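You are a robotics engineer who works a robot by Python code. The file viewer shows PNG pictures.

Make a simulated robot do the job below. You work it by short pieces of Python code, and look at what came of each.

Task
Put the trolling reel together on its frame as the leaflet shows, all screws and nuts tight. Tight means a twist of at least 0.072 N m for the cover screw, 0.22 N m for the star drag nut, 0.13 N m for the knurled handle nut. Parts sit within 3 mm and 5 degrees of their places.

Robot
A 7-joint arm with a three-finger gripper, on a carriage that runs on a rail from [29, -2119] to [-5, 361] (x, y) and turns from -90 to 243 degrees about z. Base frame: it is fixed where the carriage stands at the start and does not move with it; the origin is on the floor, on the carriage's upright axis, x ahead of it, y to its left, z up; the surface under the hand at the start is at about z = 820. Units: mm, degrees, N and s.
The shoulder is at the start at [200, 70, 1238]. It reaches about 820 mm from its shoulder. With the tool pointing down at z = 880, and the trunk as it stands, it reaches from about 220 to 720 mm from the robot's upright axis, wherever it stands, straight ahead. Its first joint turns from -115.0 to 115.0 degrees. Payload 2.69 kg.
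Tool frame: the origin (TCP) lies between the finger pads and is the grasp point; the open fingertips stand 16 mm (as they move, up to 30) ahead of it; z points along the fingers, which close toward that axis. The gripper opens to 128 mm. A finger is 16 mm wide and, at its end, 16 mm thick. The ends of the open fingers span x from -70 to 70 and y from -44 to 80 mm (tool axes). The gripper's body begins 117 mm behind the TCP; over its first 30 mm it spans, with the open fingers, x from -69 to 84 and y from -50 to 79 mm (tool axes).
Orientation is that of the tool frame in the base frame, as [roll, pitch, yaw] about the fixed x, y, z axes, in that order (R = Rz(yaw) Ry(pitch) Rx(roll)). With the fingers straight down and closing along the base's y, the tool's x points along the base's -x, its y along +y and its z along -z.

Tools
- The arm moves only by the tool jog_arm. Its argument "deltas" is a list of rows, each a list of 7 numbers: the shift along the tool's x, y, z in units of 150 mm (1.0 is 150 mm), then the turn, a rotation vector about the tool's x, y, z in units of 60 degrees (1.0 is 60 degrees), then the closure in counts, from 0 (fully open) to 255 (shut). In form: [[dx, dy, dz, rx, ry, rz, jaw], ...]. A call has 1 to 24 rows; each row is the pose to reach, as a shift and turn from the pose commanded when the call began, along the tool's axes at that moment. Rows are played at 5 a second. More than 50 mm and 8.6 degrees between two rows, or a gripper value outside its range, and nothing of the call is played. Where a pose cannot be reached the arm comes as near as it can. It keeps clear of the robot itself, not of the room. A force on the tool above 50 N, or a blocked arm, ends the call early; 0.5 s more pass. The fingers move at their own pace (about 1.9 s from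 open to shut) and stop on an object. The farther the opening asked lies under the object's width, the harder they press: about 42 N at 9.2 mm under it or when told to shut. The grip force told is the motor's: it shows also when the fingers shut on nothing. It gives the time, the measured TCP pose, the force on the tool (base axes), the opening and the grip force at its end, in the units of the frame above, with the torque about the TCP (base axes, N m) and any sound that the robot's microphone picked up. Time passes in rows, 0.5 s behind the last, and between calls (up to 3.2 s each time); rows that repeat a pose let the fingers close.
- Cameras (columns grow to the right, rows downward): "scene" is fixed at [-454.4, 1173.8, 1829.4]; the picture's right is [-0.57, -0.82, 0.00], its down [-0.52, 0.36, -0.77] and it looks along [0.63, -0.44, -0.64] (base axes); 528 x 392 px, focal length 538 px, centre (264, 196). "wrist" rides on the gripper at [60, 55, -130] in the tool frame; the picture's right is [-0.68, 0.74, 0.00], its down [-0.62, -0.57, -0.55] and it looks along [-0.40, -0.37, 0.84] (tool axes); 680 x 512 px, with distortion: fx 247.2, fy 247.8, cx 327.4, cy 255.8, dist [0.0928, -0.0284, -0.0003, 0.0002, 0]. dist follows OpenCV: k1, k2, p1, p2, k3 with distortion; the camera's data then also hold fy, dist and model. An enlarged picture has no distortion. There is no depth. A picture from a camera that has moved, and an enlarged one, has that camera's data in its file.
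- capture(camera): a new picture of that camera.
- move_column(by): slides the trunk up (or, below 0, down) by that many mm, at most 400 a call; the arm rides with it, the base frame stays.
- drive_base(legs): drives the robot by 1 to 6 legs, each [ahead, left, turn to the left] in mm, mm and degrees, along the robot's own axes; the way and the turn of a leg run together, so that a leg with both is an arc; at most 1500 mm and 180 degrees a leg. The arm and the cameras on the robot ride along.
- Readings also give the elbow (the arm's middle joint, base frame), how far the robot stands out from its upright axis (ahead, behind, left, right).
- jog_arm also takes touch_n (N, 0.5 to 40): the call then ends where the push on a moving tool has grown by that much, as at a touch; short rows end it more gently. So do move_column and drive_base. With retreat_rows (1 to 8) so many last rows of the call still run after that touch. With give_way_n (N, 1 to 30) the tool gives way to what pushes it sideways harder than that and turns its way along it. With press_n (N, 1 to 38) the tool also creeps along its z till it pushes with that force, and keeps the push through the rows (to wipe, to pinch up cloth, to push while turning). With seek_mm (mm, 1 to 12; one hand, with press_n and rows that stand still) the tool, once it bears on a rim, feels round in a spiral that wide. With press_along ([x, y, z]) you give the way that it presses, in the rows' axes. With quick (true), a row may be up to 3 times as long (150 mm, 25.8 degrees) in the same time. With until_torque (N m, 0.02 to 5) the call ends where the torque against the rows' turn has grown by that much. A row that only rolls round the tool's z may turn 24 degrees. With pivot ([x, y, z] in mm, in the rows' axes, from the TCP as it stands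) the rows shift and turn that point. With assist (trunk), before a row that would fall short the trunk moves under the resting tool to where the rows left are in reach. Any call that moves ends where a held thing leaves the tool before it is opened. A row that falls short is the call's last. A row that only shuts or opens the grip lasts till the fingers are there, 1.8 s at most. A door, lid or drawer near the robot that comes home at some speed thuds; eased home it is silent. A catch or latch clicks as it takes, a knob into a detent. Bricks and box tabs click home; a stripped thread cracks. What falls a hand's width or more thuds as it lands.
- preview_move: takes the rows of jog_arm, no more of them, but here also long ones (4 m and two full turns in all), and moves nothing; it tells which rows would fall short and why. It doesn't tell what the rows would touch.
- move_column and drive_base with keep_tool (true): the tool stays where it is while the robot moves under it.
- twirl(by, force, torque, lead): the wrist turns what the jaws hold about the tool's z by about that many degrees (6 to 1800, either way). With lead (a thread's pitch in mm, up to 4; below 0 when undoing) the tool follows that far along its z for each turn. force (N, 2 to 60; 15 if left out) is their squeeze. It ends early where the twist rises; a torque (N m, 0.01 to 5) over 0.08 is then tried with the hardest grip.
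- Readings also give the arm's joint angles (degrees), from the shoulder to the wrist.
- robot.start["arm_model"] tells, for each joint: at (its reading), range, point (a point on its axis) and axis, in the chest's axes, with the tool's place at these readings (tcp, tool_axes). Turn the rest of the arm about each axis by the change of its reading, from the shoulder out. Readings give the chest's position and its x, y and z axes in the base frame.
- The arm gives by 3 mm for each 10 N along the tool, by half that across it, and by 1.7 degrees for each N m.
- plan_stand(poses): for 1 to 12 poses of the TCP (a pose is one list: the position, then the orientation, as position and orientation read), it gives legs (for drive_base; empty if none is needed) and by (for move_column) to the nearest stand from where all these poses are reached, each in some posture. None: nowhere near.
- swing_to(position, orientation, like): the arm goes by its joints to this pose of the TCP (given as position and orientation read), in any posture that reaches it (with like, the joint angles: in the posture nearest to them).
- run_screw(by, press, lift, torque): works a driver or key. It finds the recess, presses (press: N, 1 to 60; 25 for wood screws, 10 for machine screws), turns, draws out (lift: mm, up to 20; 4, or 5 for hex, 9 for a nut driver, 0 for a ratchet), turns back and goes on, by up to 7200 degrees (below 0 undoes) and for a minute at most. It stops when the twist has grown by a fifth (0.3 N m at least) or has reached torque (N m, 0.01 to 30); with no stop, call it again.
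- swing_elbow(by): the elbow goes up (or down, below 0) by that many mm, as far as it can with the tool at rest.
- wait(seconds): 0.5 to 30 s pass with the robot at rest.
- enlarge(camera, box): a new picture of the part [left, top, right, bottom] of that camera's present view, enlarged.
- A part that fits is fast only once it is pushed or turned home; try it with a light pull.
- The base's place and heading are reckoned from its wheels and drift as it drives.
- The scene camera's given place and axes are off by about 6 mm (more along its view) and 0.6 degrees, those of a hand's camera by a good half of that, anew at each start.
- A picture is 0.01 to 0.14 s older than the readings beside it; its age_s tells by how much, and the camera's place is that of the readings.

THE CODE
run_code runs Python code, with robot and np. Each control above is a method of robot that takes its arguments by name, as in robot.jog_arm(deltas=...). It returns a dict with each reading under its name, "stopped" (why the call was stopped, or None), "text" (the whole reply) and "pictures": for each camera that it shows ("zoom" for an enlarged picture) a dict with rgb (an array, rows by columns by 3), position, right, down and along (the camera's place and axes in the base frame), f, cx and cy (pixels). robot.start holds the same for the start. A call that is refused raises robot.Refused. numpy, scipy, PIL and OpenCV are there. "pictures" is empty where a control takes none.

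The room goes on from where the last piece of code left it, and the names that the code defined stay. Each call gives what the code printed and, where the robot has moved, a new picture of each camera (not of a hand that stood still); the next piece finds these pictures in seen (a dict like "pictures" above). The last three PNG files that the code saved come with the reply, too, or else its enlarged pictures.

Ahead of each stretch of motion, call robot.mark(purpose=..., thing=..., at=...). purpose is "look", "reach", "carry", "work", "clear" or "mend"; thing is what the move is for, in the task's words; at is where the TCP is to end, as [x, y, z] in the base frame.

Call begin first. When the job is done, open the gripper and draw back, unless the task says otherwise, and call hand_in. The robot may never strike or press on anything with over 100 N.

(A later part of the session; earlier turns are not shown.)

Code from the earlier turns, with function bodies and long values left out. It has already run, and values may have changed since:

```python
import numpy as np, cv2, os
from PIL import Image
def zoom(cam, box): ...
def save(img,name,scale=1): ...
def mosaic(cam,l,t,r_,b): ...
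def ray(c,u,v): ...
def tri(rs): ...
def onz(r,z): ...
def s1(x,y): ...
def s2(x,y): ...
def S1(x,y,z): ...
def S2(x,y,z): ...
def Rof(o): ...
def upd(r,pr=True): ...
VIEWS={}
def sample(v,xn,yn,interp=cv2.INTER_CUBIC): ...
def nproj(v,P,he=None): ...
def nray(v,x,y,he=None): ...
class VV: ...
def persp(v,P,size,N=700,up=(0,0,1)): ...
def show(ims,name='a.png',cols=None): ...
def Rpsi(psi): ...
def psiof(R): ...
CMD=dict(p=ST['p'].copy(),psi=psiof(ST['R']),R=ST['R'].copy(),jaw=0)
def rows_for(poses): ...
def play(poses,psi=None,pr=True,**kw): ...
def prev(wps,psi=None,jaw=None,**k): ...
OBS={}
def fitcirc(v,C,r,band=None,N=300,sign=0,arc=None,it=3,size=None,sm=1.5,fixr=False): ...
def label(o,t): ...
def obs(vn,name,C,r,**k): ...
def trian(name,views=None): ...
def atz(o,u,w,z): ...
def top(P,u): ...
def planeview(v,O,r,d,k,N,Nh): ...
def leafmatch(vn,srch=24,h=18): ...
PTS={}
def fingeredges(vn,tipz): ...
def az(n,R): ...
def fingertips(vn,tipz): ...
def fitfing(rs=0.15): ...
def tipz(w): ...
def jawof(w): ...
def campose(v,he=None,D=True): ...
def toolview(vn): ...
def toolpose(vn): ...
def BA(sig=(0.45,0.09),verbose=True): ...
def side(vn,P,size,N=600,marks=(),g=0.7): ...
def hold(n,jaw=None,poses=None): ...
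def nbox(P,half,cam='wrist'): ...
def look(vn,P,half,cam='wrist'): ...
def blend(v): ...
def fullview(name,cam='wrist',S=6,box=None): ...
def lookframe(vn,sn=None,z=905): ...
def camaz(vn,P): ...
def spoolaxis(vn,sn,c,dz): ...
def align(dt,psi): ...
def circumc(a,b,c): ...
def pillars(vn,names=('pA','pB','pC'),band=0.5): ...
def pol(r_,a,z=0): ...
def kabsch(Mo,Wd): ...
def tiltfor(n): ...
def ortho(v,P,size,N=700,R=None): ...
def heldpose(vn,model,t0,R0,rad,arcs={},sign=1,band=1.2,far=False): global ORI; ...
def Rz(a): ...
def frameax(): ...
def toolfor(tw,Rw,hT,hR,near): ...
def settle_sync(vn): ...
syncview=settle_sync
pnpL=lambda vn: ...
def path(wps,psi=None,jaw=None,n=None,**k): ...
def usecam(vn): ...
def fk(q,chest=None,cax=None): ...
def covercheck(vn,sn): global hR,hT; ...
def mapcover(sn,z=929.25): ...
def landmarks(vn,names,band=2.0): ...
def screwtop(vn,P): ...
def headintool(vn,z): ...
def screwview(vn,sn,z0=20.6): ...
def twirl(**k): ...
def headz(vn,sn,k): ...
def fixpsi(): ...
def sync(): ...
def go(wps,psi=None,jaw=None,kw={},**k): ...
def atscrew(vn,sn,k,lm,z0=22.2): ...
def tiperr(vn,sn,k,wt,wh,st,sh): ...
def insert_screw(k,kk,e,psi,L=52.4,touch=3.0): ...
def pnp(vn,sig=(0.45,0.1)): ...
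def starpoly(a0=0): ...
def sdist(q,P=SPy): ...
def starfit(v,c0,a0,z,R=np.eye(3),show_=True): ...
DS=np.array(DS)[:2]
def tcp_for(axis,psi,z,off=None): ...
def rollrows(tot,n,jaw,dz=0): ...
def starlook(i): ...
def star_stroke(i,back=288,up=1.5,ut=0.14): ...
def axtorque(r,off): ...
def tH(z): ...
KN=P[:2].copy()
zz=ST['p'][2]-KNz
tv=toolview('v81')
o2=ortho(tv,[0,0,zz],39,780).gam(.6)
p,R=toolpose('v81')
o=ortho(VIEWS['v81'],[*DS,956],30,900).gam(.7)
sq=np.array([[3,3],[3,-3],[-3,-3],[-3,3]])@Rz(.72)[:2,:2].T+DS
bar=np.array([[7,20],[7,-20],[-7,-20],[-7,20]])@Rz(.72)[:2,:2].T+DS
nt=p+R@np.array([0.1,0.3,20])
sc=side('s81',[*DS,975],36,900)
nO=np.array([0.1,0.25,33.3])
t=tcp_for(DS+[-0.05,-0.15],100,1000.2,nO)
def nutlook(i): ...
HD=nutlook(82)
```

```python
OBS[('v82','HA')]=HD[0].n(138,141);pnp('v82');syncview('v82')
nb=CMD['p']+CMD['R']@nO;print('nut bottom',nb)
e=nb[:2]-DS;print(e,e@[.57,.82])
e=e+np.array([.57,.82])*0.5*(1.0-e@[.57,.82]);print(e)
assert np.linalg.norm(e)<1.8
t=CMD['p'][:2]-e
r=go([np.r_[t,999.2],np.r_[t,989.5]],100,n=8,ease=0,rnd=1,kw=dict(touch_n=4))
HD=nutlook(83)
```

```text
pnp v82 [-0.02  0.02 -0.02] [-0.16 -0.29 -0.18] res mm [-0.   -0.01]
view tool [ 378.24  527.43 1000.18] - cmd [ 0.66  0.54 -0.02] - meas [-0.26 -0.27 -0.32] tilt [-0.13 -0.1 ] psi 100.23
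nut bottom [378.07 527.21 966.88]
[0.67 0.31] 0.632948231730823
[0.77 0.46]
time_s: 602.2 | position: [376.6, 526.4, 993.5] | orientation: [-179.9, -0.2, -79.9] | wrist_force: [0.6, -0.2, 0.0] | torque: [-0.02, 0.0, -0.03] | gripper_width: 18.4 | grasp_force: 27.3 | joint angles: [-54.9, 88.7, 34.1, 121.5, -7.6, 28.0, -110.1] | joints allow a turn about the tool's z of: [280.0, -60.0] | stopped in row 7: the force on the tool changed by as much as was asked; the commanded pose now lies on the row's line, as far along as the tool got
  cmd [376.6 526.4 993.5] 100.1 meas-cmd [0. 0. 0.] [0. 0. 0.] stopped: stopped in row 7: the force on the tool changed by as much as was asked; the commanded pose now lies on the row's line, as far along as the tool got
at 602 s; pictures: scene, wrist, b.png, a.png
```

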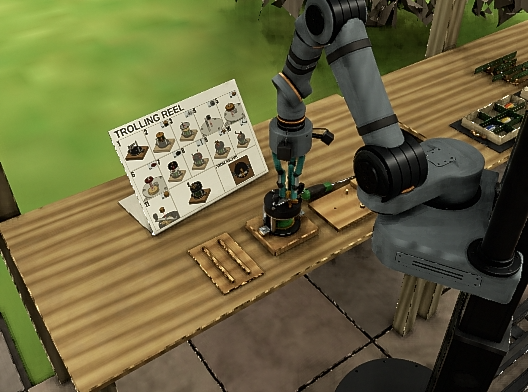

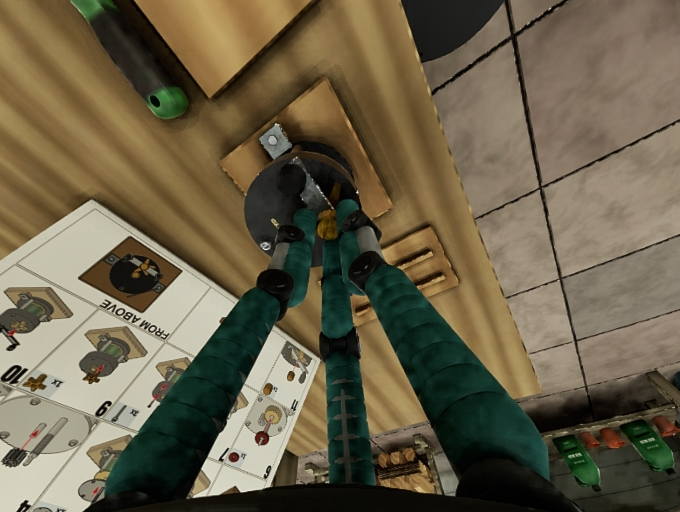

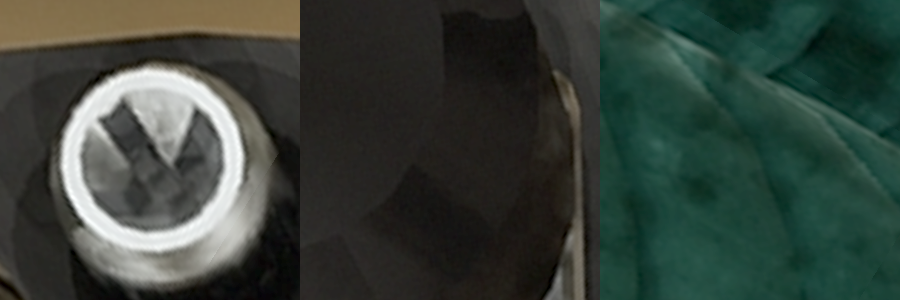

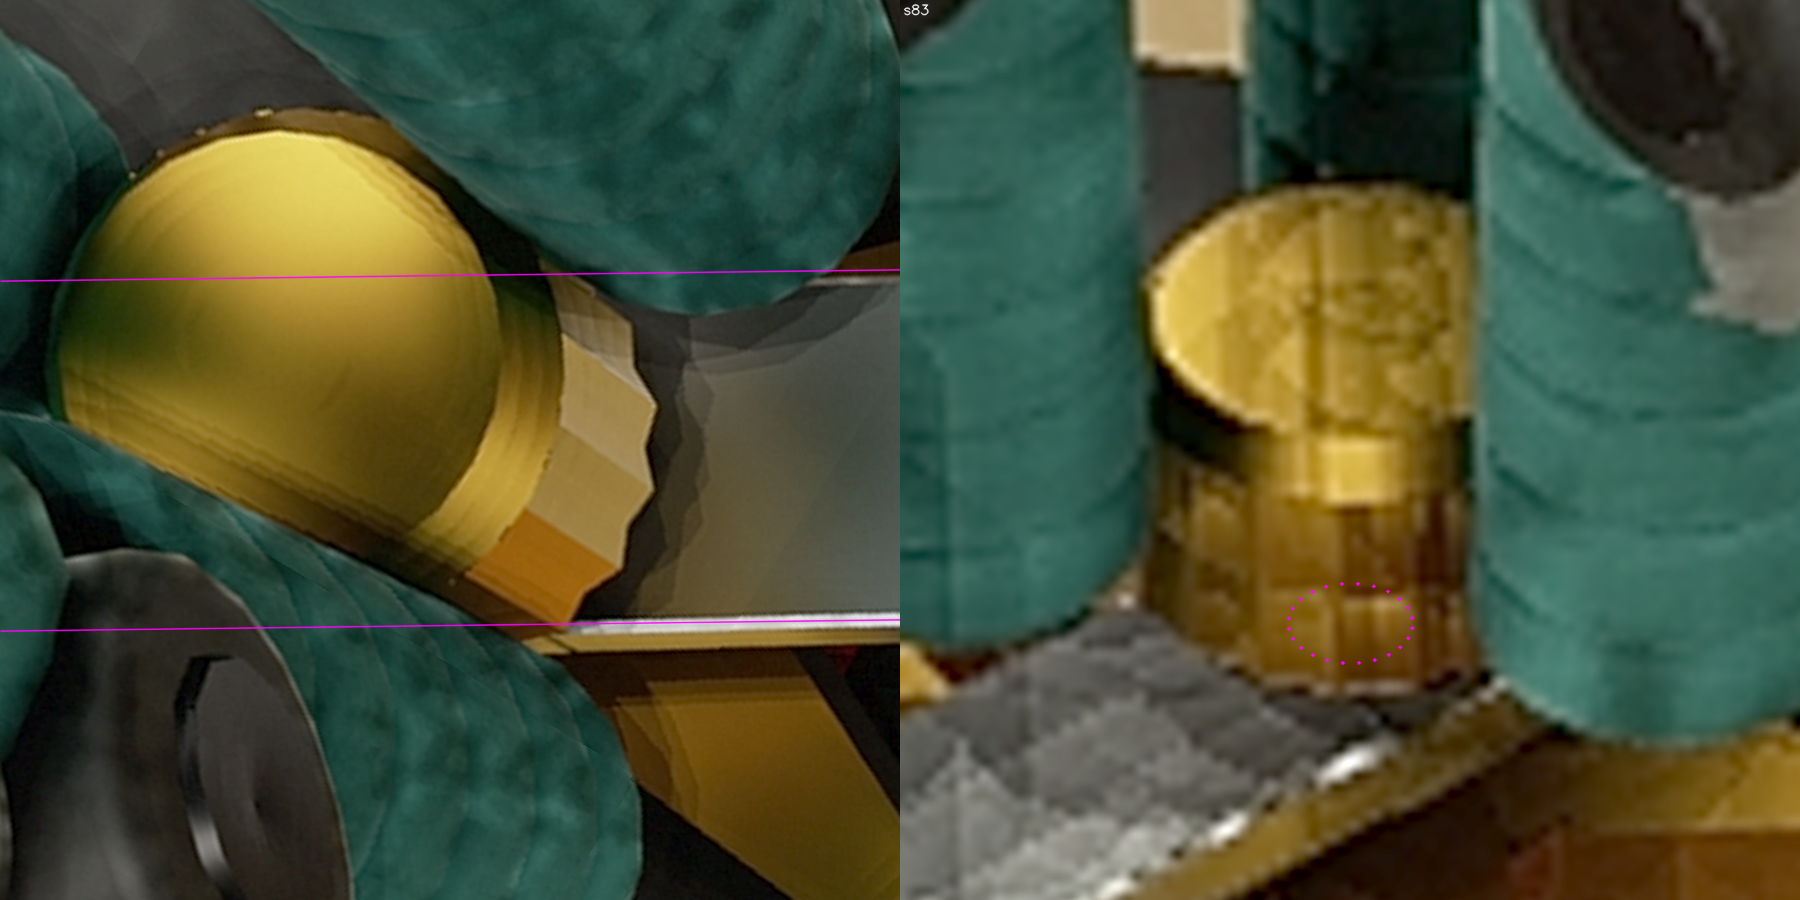

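```python
robot.mark(purpose='work',thing='knurled handle nut',at=[*map(float,DS),990.])
r=twirl(by=1500,force=25,torque=0.2,lead=0.8)
print(r['text'])
HD=nutlook(84)
```

```text
time_s: 660.5 | position: [378.1, 525.9, 990.1] | orientation: [-179.0, -0.1, 19.1] | wrist_force: [0.2, 0.1, 0.1] | mean force: [0.09, 0.14, -0.07] | torque: [-0.02, -0.02, 0.01] | gripper_width: 28.7 | grasp_force: 0.1 | joint angles: [-39.8, 73.7, 30.4, 131.9, -1.8, 20.9, 149.0] | fingers rolled: 1160.0 | strokes: 7
time_s: 660.5
position: [378.1, 525.9, 990.1]
orientation: [-179.0, -0.1, 19.1]
wrist_force: [0.2, 0.1, 0.1]
mean force: [0.09, 0.14, -0.07]
torque: [-0.02, -0.02, 0.01]
gripper_width: 28.7
grasp_force: 0.1
joint angles: [-39.8, 73.7, 30.4, 131.9, -1.8, 20.9, 149.0]
elbow: [274.1, 528.1, 1480.7]
trunk travel left (down, up): [-869.0, 121.0]
robot x, y, heading: [-4.3, 355.2, 30.4]
stands out: [483.0, 1440.0, 261.0, 2393.0]
chest position: [-4.8, 358.4, 1250.1]
chest axes: [[0.8611, 0.5084, 0.0], [-0.5084, 0.8611, 0.0], [0.0001, 0.0, 1.0]]
fingers rolled: 1160.0
strokes: 7
at 661 s; pictures: scene, wrist, b.png, a.png
```

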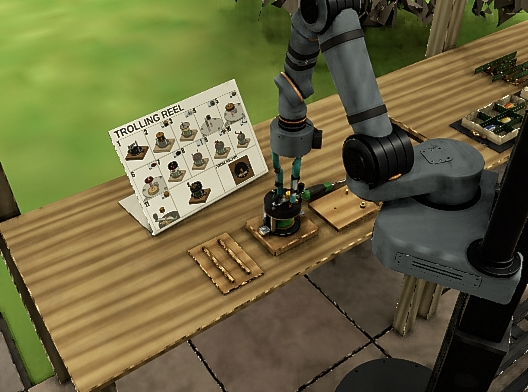

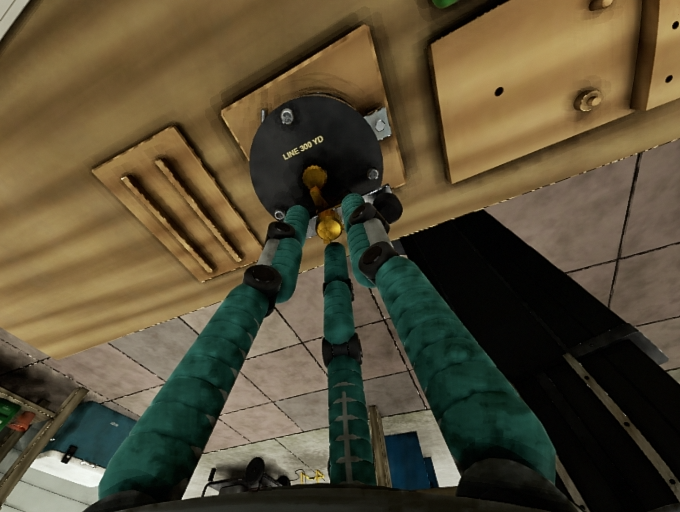

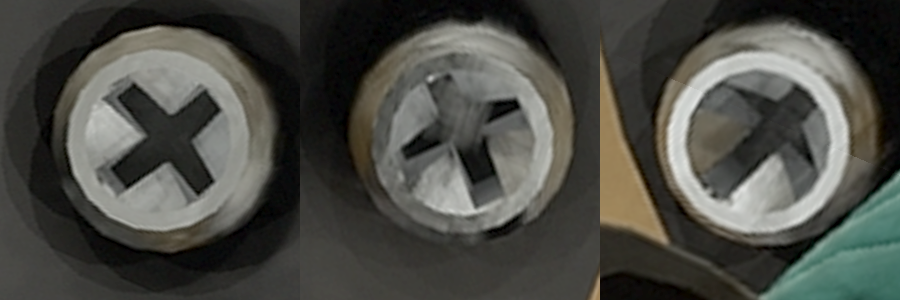

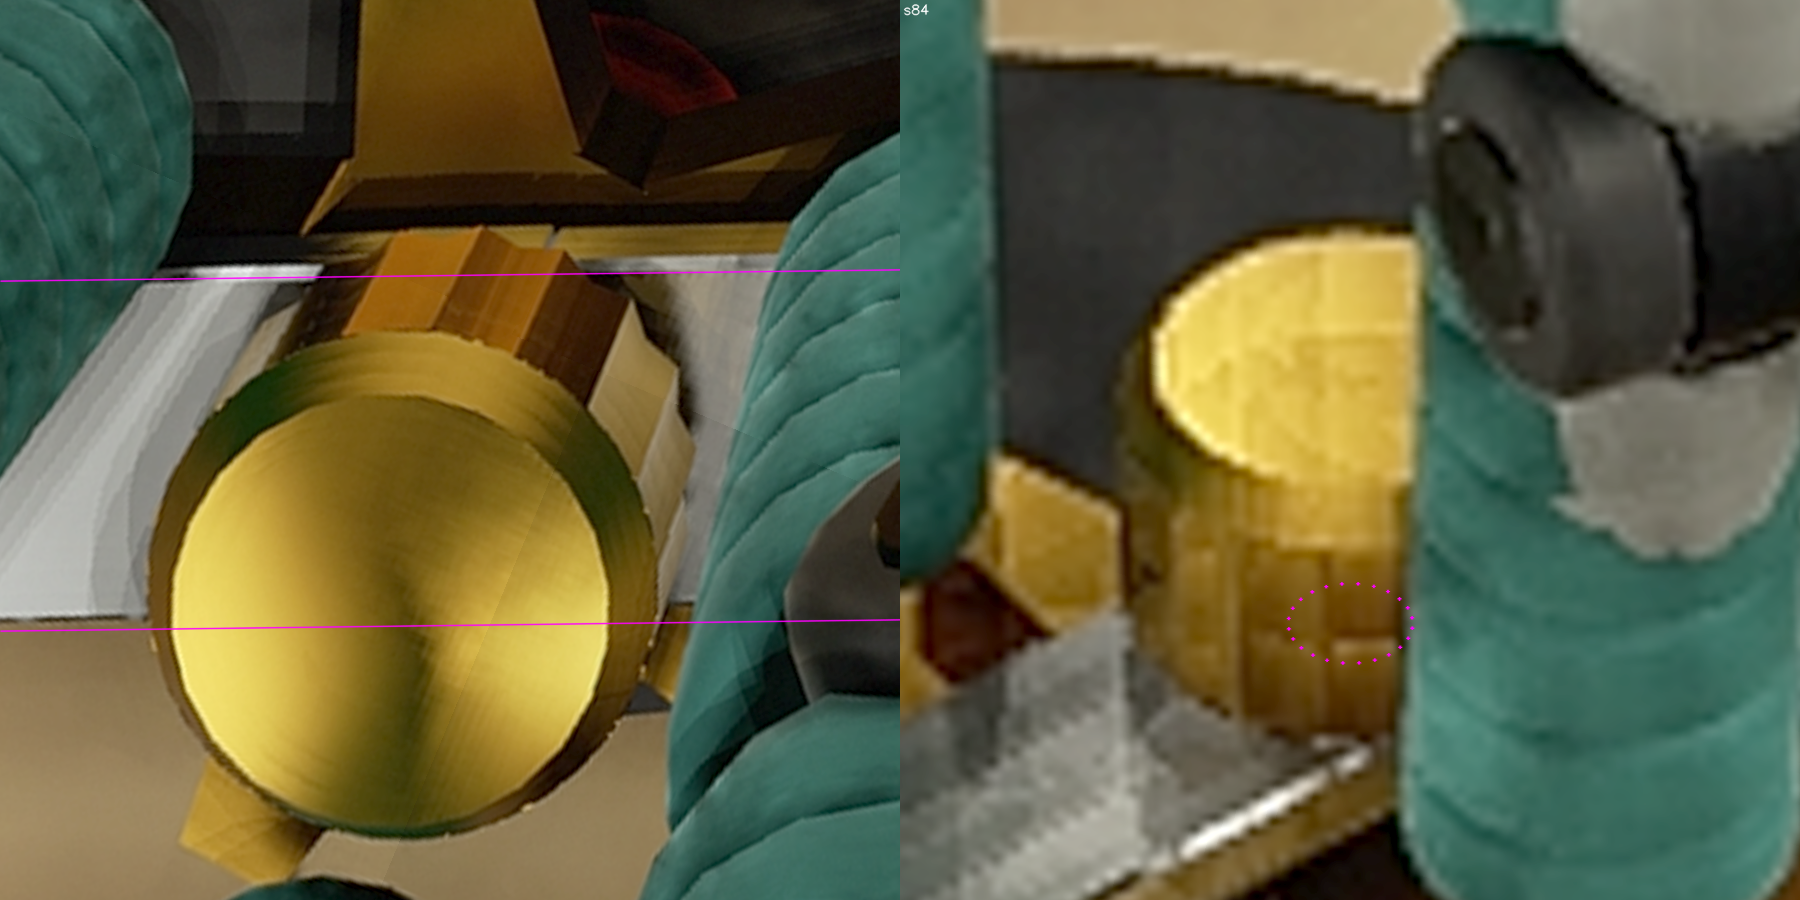

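```python
r=twirl(by=720,force=25,torque=0.2,lead=0.8)
print(r['text'])
HD=nutlook(85)
```

```text
time_s: 692.8 | position: [378.8, 525.6, 988.5] | orientation: [179.9, -0.6, 141.5] | wrist_force: [0.1, -0.3, 0.1] | mean force: [-0.03, 0.14, -0.08] | torque: [0.01, 0.02, 0.0] | gripper_width: 28.7 | grasp_force: 0.1 | joint angles: [-25.3, 54.5, 27.4, 140.8, -2.0, 14.1, 34.8] | fingers rolled: 285.0 | strokes: 4 | stopped: the twist at the wrist rose to the torque asked for
time_s: 692.8
position: [378.8, 525.6, 988.5]
orientation: [179.9, -0.6, 141.5]
wrist_force: [0.1, -0.3, 0.1]
mean force: [-0.03, 0.14, -0.08]
torque: [0.01, 0.02, 0.0]
gripper_width: 28.7
grasp_force: 0.1
joint angles: [-25.3, 54.5, 27.4, 140.8, -2.0, 14.1, 34.8]
elbow: [298.9, 525.2, 1489.9]
trunk travel left (down, up): [-868.0, 122.0]
robot x, y, heading: [-4.3, 355.2, 30.4]
stands out: [481.0, 1440.0, 261.0, 2393.0]
chest position: [-4.9, 358.4, 1250.1]
chest axes: [[0.8611, 0.5084, 0.0], [-0.5084, 0.8611, 0.0], [0.0, 0.0, 1.0]]
fingers rolled: 285.0
strokes: 4
stopped: the twist at the wrist rose to the torque asked for
at 693 s; pictures: scene, wrist, b.png, a.png
```

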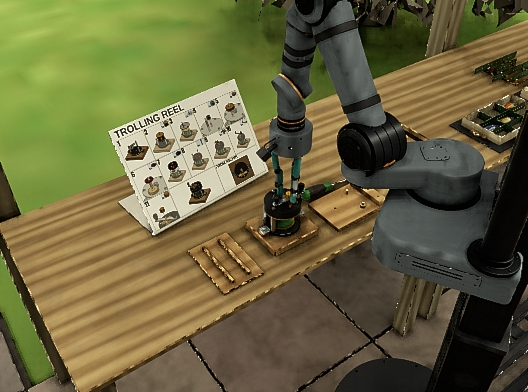

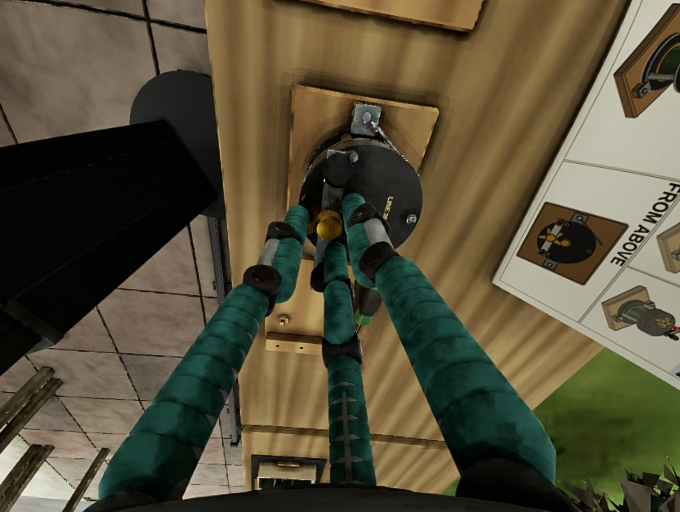

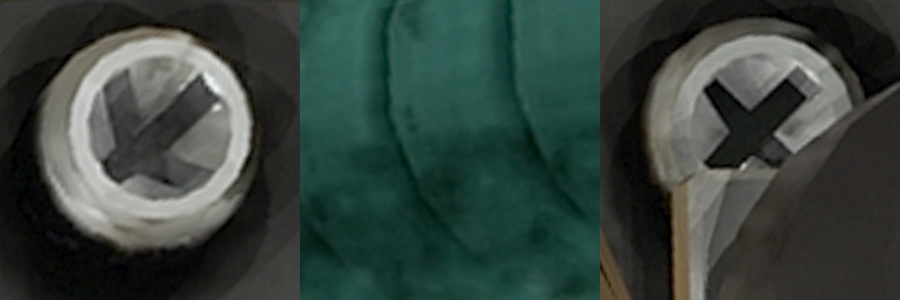

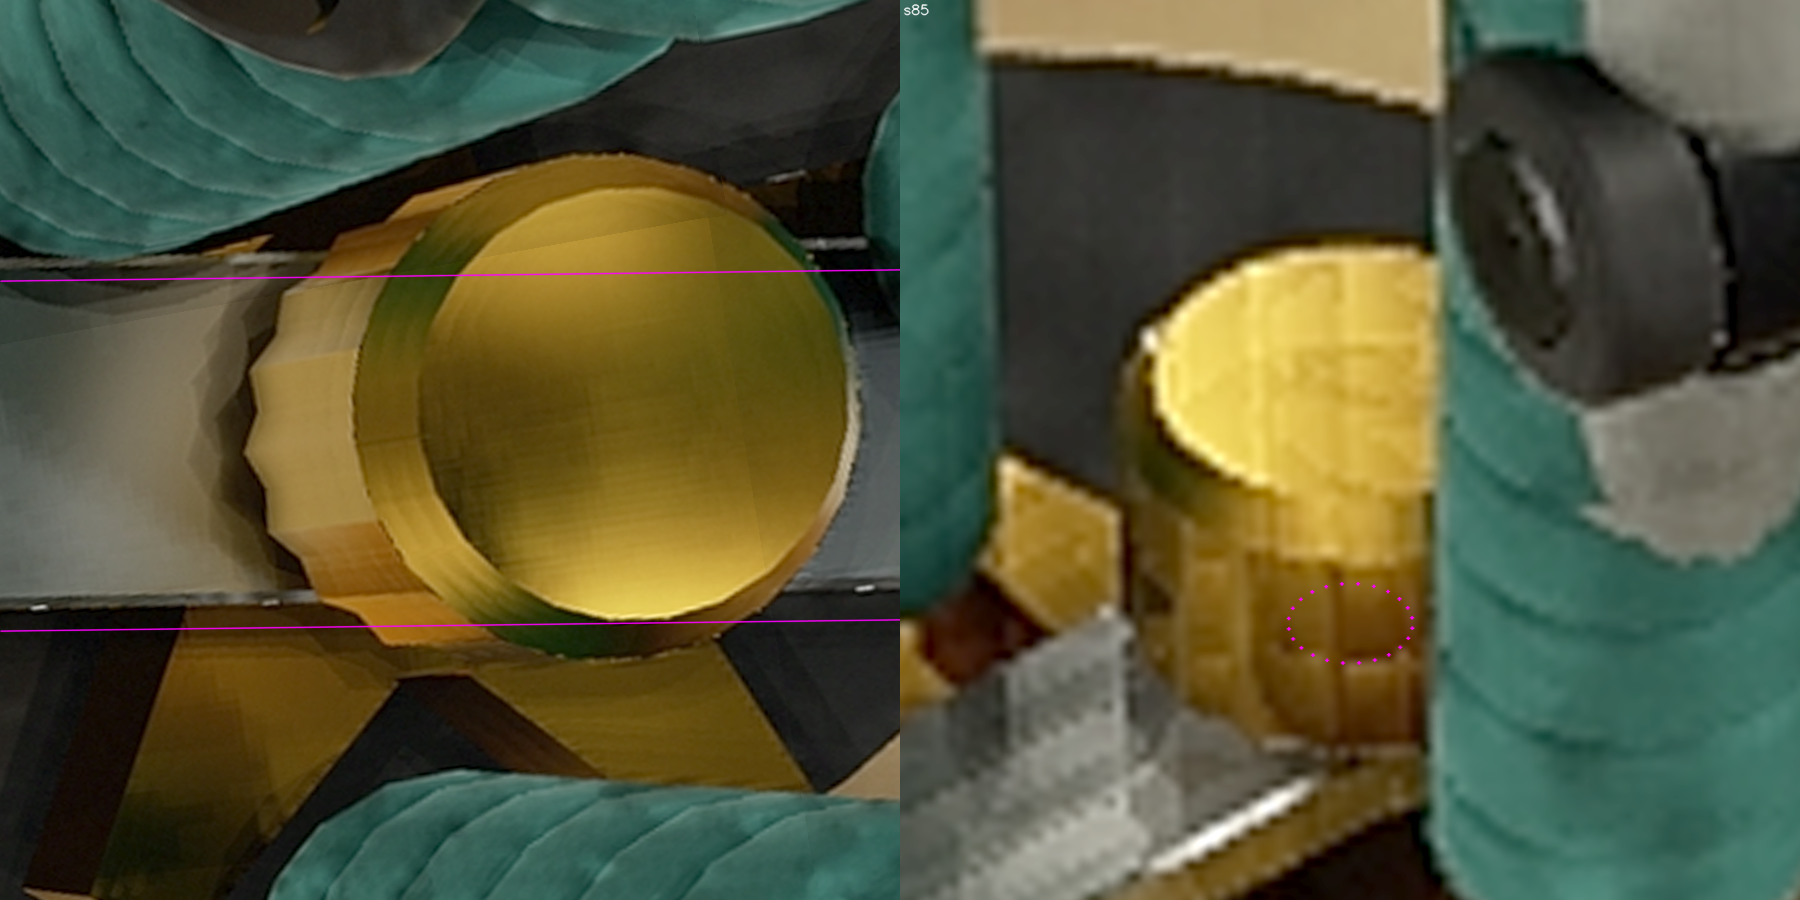

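```python
p0=CMD['p'].copy()
end=np.array([355,475,1110.])
robot.mark(purpose='clear',thing='knurled handle nut',at=[float(x) for x in end])
r=go([p0+[0,0,62],end],CMD['psi'],0,n=12,jaw_win=(0.42,1),rnd=22)
look('v86',[395,527,930],90);look('s86',[395,527,900],100,cam='scene')
HD=[ortho(VIEWS['v86'],PTS[k],12,300).gam(.7) for k in('HA','HB','HC')];show(HD,'b.png')
o=ortho(VIEWS['v86'],[395,527,956],140,900).gam(.7)
bar2=np.array([[7,47],[7,-47],[-7,-47],[-7,47]])@Rz(.72)[:2,:2].T+DS;o.draw(np.c_[bar2,np.full(4,956)],closed=True)
show([o,side('s86',[395,527,905],210,900)])
z=robot.enlarge(camera='scene',box=[170,150,400,300])['pictures']['zoom']['rgb'];Image.fromarray(z).save('c.png')
```

```text
time_s: 695.6 | position: [353.4, 477.0, 1110.7] | orientation: [-179.9, -0.1, 141.8] | wrist_force: [0.2, -0.6, 0.1] | torque: [0.02, -0.02, -0.02] | gripper_width: 127.9 | grasp_force: 0.0 | joint angles: [-22.7, 63.5, -0.1, 137.6, -13.1, 49.5, 15.2] | joints allow a turn about the tool's z of: [160.0, -200.0]
  cmd [ 355.  475. 1110.] -38.5 meas-cmd [-1.6  2.   0.7] [-0.02  0.14  0.3 ] stopped: None
at 696 s; pictures: scene, wrist, b.png, a.png, c.png
```

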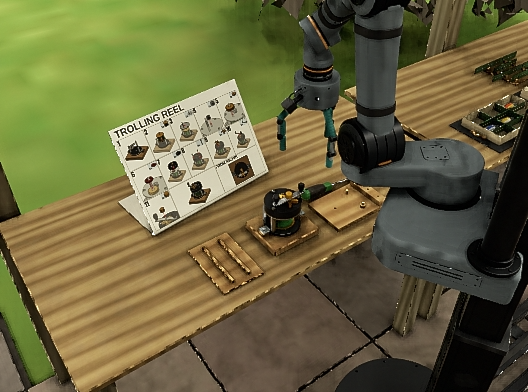

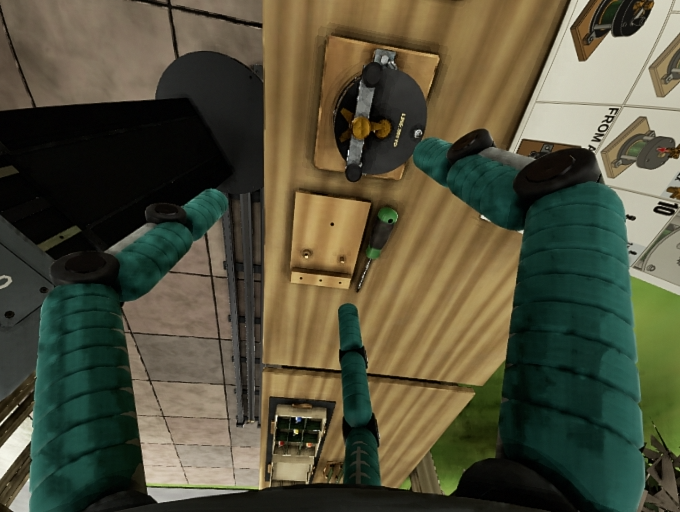

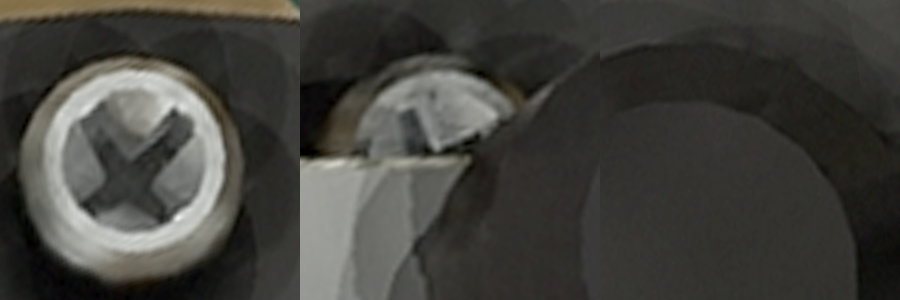

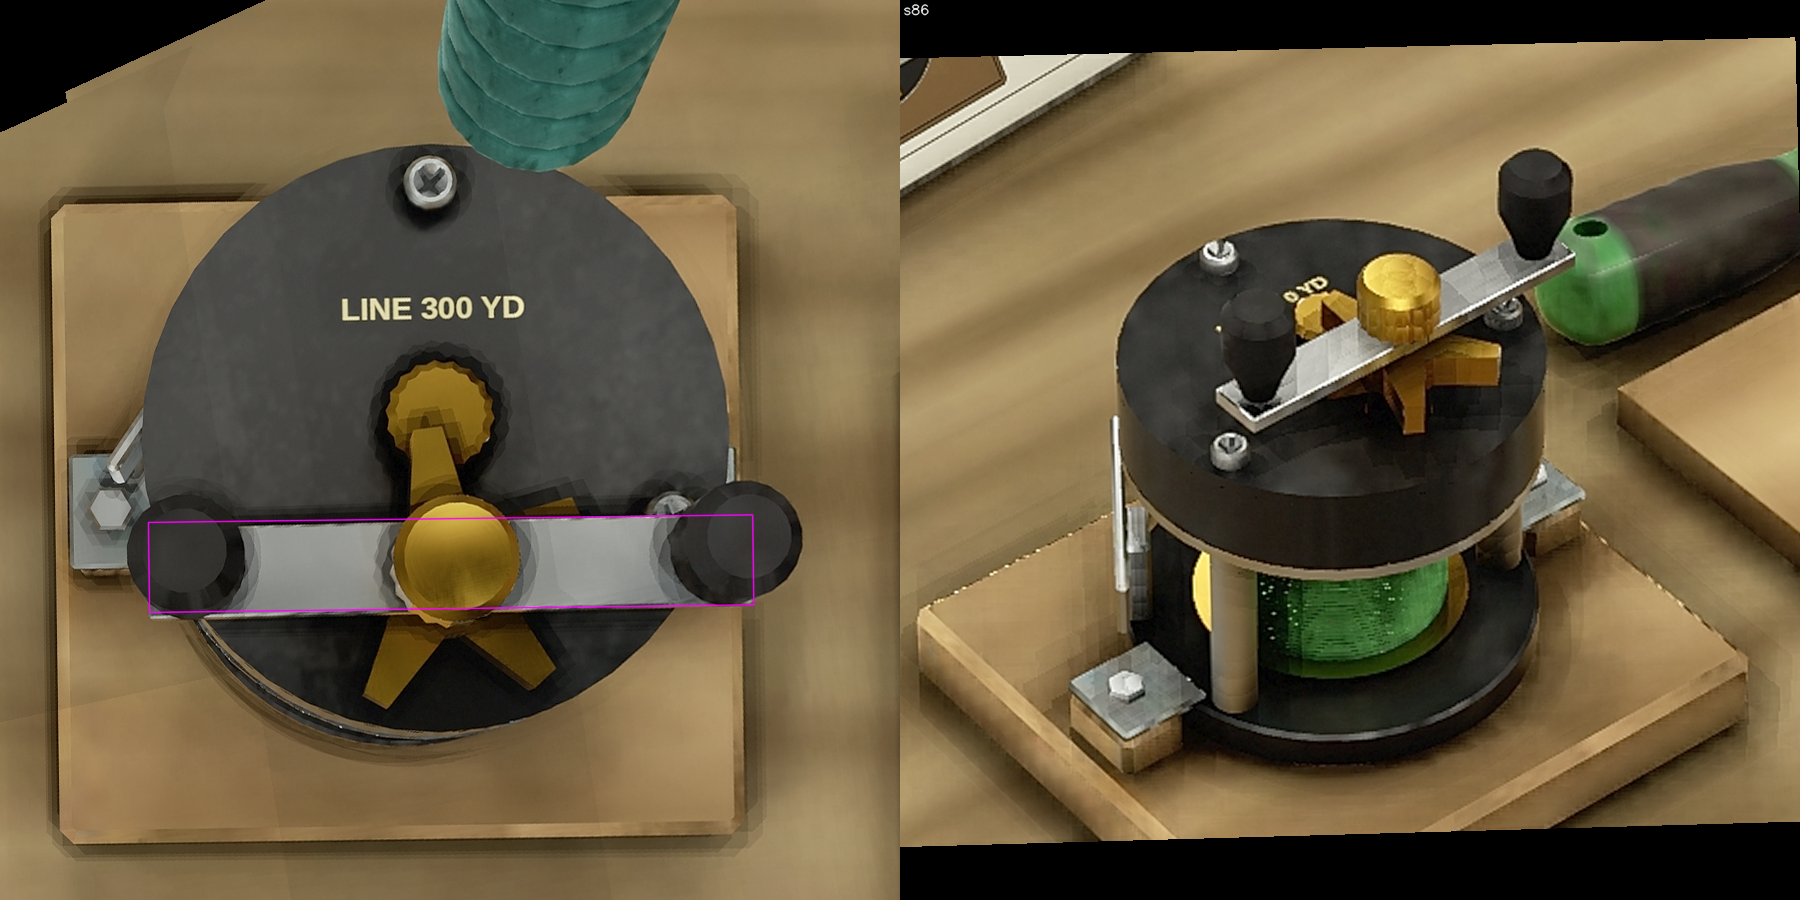

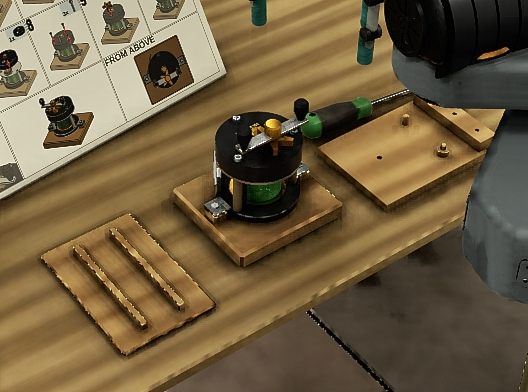

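Request:
hand_in()

```text
Handed in.
```

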